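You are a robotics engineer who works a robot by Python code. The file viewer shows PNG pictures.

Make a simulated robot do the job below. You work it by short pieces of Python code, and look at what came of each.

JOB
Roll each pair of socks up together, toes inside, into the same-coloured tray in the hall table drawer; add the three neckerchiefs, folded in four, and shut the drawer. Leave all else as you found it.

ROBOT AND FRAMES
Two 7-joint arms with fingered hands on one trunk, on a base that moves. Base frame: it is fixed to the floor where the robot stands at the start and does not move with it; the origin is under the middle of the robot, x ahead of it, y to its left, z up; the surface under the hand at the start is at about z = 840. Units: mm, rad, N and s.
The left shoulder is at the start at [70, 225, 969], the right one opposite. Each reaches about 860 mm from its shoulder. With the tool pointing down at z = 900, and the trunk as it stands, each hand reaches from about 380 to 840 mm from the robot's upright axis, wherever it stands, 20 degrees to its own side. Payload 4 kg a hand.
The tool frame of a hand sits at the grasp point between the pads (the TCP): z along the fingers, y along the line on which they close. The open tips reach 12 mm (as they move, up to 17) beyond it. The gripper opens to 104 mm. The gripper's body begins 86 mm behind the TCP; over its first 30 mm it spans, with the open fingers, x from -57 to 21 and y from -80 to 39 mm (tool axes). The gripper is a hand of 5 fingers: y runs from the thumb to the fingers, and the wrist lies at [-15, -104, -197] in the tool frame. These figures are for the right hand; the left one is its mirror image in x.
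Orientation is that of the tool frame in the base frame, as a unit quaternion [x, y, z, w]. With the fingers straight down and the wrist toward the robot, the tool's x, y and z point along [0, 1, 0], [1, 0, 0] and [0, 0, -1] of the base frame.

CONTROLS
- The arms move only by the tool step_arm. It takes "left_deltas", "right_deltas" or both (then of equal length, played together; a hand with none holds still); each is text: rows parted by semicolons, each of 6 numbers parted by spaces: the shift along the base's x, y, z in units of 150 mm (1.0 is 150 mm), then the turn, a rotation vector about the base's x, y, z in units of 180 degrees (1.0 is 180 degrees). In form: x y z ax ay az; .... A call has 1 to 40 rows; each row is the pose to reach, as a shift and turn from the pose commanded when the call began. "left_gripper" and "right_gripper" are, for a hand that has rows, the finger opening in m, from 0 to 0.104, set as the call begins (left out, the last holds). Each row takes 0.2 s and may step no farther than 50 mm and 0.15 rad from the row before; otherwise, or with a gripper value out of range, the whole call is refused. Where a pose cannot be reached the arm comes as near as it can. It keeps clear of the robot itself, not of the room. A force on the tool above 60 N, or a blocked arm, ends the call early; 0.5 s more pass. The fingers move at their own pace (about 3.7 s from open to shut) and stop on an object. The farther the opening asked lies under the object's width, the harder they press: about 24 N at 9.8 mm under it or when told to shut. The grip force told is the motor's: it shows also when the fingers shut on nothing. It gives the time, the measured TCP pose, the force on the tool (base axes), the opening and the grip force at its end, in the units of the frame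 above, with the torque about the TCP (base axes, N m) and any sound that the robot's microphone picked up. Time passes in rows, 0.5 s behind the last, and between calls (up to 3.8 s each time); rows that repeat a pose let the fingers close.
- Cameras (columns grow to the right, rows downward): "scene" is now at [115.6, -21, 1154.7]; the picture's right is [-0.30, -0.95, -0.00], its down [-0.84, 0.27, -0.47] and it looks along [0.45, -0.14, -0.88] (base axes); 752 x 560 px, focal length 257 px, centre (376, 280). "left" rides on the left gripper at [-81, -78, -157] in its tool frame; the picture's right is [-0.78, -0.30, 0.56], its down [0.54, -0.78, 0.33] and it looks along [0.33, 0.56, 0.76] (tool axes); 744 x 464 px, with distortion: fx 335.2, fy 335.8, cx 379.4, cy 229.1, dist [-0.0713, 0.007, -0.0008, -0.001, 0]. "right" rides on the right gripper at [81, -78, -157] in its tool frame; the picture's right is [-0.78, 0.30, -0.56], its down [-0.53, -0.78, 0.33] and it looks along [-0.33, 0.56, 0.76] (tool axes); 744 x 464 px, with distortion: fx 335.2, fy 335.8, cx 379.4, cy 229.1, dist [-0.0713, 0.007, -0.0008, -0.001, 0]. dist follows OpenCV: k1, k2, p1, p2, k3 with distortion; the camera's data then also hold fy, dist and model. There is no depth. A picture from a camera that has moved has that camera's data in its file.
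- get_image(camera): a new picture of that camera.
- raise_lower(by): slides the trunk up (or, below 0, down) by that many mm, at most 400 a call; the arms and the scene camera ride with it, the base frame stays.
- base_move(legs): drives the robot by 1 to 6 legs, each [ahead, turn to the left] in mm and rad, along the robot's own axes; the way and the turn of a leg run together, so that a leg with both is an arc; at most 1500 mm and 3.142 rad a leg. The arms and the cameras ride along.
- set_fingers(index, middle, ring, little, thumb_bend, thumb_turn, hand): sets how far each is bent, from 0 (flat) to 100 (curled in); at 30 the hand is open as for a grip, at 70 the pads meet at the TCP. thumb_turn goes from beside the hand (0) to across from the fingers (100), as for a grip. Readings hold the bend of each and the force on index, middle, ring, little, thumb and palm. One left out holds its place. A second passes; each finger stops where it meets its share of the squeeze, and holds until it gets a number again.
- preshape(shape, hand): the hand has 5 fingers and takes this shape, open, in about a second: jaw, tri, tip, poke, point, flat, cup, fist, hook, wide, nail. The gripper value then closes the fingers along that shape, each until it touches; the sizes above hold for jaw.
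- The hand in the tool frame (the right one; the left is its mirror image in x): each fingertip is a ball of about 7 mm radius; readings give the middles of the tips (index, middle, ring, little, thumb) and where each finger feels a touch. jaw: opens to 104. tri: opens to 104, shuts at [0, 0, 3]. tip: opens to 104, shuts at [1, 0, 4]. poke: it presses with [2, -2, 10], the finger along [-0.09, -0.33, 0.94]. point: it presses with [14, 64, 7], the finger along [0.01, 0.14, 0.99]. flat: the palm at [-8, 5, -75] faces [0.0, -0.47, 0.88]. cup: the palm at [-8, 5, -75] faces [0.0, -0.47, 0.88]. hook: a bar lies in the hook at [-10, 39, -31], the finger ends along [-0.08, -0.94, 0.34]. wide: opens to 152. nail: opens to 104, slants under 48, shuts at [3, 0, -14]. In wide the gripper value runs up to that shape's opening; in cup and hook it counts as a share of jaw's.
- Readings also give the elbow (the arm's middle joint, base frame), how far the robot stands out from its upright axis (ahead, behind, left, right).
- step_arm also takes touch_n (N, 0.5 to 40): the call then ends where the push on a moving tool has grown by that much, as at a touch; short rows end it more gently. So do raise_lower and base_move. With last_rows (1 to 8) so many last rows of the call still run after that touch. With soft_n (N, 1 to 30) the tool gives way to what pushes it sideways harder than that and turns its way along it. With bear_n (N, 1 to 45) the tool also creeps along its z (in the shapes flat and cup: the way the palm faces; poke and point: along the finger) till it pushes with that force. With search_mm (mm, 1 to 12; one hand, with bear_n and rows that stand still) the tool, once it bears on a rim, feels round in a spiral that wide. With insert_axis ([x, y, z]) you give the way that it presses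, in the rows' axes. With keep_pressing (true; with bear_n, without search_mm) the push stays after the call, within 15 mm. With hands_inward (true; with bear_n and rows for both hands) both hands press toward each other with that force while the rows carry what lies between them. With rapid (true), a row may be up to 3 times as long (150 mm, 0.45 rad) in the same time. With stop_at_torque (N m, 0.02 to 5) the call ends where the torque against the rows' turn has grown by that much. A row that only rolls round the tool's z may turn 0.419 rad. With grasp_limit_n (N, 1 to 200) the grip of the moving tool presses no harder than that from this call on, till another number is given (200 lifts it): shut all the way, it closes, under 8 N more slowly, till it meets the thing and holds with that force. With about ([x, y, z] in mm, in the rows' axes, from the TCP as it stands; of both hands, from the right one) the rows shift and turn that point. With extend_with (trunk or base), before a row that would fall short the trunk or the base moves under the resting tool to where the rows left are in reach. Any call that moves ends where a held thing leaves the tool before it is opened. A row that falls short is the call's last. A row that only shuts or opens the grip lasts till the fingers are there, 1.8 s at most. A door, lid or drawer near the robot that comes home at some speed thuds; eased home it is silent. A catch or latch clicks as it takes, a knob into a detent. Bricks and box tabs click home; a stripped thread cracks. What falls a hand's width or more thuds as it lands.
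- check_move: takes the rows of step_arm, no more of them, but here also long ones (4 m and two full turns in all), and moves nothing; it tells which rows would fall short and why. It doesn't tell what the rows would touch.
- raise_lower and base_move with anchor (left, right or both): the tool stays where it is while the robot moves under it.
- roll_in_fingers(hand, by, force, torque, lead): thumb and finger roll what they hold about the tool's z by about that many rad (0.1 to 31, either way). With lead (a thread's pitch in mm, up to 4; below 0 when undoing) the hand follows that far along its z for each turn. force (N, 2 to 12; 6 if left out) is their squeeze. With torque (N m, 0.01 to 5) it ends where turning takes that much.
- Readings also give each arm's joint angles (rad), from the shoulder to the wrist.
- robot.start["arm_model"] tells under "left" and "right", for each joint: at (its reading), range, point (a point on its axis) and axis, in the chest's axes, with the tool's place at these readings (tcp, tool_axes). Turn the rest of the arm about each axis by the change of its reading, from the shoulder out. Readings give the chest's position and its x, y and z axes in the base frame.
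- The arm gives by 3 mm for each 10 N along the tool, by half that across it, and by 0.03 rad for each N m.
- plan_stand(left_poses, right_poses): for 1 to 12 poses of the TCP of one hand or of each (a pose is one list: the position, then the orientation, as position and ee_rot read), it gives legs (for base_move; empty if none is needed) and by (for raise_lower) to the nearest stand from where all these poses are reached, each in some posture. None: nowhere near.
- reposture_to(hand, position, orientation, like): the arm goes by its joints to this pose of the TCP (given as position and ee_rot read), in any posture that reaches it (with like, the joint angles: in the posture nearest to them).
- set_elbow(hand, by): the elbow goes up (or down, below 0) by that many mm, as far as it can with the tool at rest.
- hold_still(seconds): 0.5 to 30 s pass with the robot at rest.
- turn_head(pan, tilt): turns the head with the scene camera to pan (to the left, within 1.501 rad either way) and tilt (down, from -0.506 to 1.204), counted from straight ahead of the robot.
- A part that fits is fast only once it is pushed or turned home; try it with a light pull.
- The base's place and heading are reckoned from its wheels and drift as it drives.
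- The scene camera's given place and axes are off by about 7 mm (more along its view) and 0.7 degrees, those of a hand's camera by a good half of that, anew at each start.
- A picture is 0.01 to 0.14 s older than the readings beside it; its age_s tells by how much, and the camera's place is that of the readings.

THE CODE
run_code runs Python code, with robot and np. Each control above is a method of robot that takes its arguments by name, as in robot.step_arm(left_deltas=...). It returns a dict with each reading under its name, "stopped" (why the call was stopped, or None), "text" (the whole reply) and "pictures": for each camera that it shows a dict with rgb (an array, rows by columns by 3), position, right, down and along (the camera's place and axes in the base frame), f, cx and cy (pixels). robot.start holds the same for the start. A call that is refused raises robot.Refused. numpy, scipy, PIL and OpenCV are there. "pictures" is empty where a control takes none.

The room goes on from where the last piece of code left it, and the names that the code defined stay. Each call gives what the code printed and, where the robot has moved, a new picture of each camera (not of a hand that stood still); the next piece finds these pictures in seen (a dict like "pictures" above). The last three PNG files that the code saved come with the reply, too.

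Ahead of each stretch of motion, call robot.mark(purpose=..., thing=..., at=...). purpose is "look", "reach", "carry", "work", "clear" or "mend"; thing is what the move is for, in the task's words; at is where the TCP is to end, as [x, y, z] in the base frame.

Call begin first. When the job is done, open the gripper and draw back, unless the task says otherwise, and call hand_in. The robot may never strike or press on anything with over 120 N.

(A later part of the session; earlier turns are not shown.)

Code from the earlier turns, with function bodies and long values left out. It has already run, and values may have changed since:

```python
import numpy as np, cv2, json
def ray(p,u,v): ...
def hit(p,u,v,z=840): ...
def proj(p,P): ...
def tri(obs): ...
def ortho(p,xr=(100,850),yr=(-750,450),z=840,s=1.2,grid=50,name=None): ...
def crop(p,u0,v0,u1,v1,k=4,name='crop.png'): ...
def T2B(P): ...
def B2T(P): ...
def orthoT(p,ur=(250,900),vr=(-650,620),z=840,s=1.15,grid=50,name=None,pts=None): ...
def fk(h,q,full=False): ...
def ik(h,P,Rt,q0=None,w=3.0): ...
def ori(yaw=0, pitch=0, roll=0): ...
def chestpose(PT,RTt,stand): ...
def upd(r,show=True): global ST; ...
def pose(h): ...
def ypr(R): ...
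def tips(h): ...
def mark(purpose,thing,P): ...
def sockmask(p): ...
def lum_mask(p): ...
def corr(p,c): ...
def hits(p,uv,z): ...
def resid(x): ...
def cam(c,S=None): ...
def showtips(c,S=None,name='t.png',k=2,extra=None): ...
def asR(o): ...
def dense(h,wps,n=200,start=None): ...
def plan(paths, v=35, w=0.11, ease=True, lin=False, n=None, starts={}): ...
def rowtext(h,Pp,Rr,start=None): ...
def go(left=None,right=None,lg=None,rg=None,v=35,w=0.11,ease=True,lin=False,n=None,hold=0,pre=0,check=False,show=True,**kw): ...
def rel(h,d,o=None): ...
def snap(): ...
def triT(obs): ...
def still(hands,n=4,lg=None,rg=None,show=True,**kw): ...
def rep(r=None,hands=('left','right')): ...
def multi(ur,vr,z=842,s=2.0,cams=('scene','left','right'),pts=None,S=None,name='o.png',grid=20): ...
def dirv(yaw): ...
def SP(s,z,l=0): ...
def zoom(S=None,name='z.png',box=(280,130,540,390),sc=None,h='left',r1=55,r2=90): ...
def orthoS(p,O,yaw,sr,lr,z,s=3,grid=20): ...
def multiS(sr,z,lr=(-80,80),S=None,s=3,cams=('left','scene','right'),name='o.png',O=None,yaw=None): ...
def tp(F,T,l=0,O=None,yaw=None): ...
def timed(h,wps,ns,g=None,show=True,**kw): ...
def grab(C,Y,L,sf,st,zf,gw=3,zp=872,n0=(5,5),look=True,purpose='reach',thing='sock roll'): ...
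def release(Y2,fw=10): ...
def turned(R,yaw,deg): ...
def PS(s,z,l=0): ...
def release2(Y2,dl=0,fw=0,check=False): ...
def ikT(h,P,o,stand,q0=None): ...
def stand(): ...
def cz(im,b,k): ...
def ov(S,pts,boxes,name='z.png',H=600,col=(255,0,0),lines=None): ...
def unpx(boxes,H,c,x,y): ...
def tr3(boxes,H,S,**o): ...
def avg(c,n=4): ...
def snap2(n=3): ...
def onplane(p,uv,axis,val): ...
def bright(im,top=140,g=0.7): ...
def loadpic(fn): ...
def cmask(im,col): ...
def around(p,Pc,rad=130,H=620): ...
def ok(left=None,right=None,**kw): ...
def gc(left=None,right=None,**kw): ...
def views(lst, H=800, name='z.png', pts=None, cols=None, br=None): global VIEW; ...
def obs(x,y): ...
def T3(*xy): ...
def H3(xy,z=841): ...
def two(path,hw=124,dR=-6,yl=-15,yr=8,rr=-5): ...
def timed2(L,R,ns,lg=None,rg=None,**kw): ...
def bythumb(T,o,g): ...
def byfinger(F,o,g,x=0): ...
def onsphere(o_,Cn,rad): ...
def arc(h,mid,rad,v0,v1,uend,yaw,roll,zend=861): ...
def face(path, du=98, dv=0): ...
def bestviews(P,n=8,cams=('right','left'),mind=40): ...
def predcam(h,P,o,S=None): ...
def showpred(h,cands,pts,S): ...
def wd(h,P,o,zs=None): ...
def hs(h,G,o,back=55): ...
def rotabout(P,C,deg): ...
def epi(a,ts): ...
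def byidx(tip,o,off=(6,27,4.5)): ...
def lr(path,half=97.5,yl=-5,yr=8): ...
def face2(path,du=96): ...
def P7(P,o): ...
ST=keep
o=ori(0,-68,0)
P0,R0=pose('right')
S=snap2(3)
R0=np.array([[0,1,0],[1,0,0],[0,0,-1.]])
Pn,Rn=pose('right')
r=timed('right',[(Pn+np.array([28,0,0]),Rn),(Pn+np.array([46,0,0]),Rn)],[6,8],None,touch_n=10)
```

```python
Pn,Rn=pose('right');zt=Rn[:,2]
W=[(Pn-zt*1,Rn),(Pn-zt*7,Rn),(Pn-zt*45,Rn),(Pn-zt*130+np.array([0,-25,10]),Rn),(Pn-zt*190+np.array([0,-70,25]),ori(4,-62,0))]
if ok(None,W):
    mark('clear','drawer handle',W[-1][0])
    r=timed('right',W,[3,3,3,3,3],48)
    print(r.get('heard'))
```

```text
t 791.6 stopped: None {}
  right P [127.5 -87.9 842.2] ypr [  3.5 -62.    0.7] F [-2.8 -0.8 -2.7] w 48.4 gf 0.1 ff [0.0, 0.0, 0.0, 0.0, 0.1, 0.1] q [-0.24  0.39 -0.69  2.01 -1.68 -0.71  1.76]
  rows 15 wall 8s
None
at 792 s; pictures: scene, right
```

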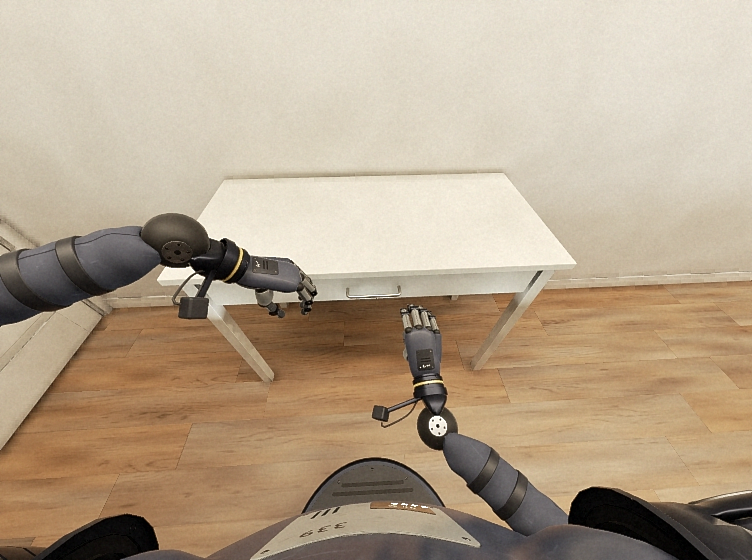

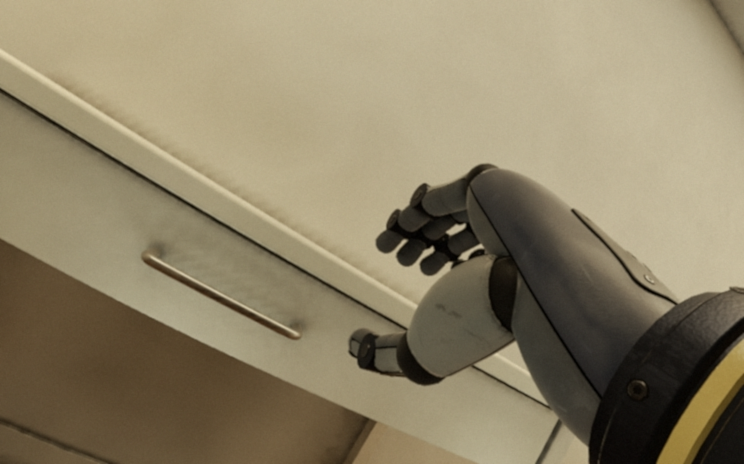

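```python
S=snap2(3)
multi((220,380),(-150,110),z=758,s=2.5,cams=('scene','left'),S=S)
views([(S['scene'],(400,-20,800),700),(S['right'],(312,60,770),260)],H=950,br=215)
print(pose('left')[0].round(),pose('right')[0].round(),ST['left_width'],ST['right_width'])
```

```text
[ 99. 152. 950.] [128. -88. 842.] 28.5 48.4
at 792 s; pictures: o.png, z.png
```

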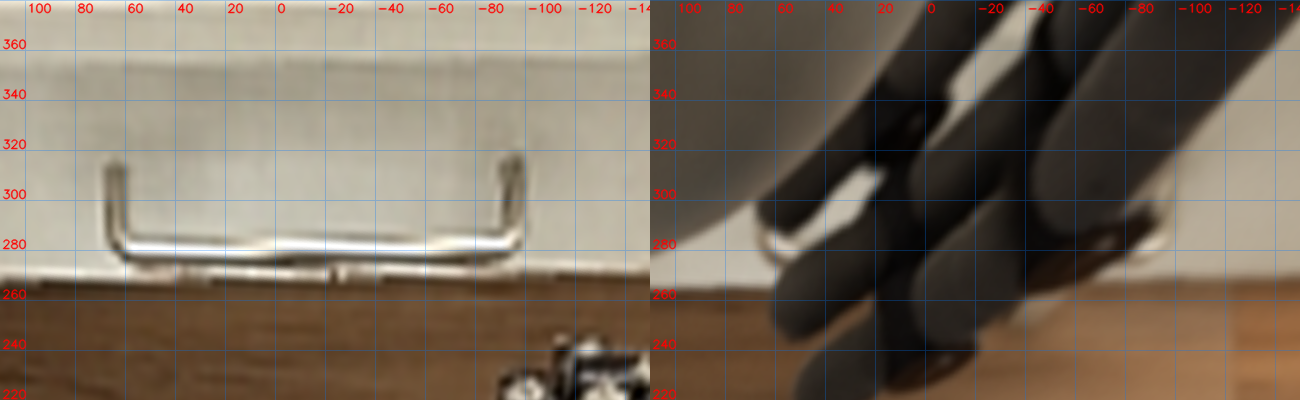

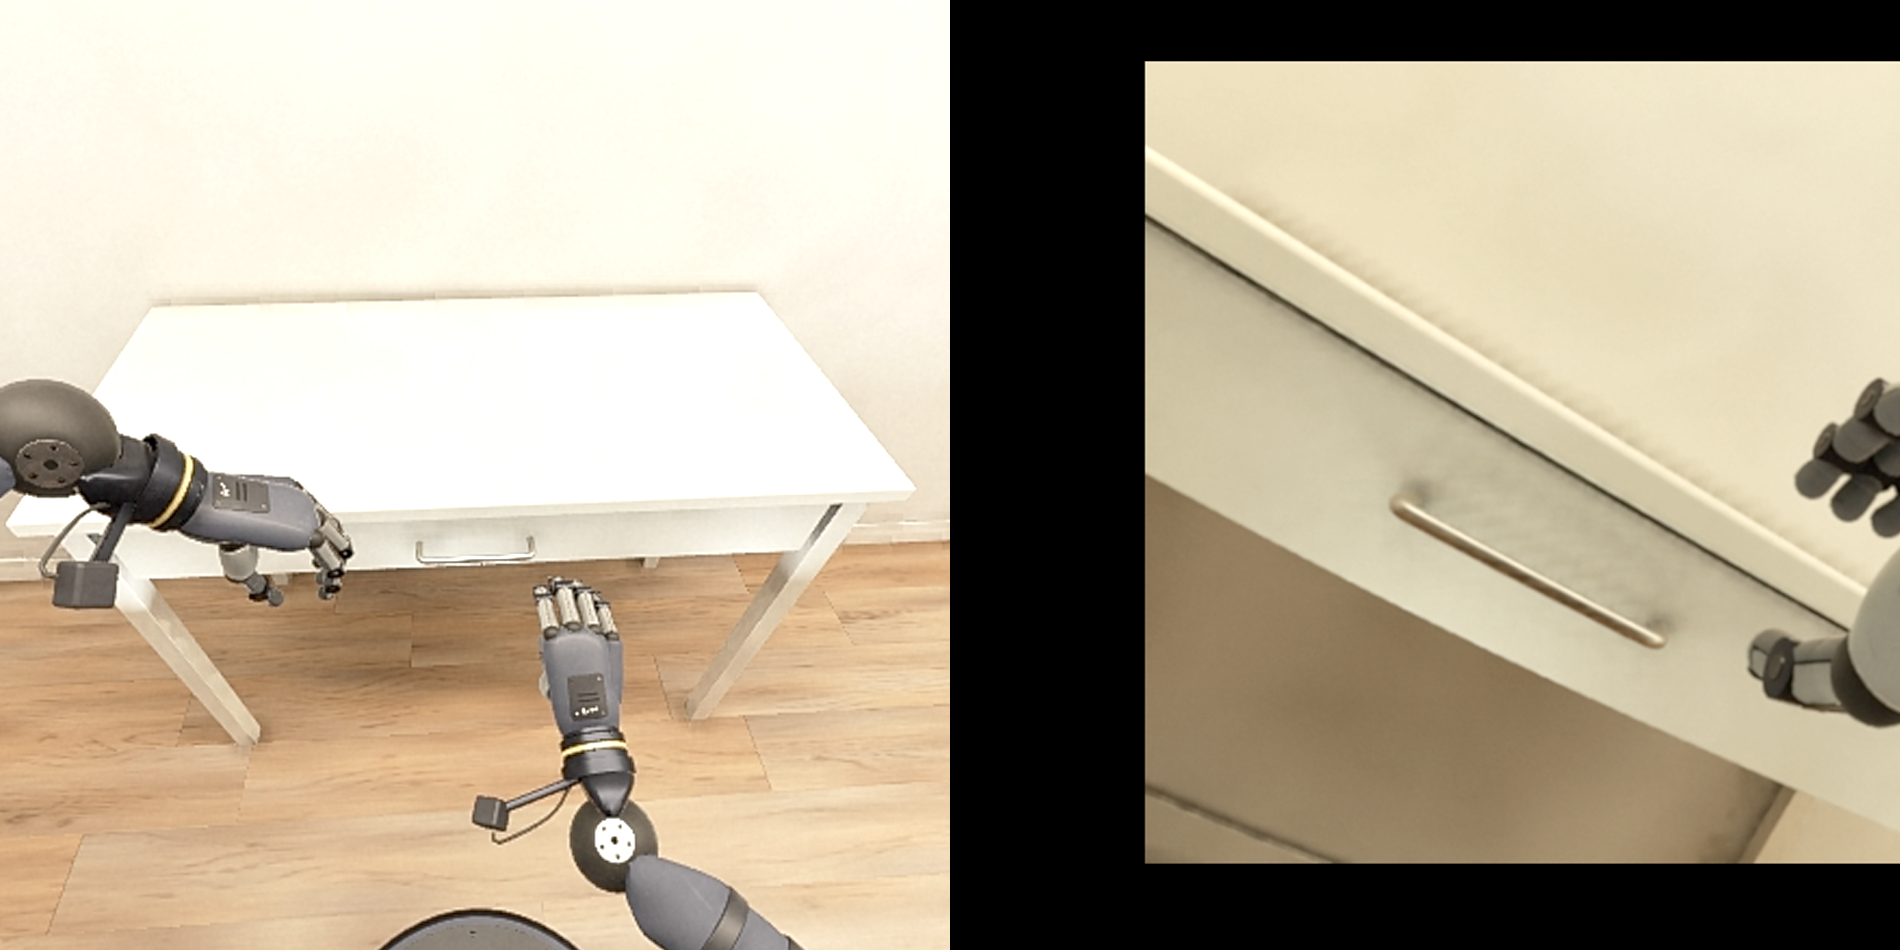

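Request:
hand_in()

```text
Handed in.
```

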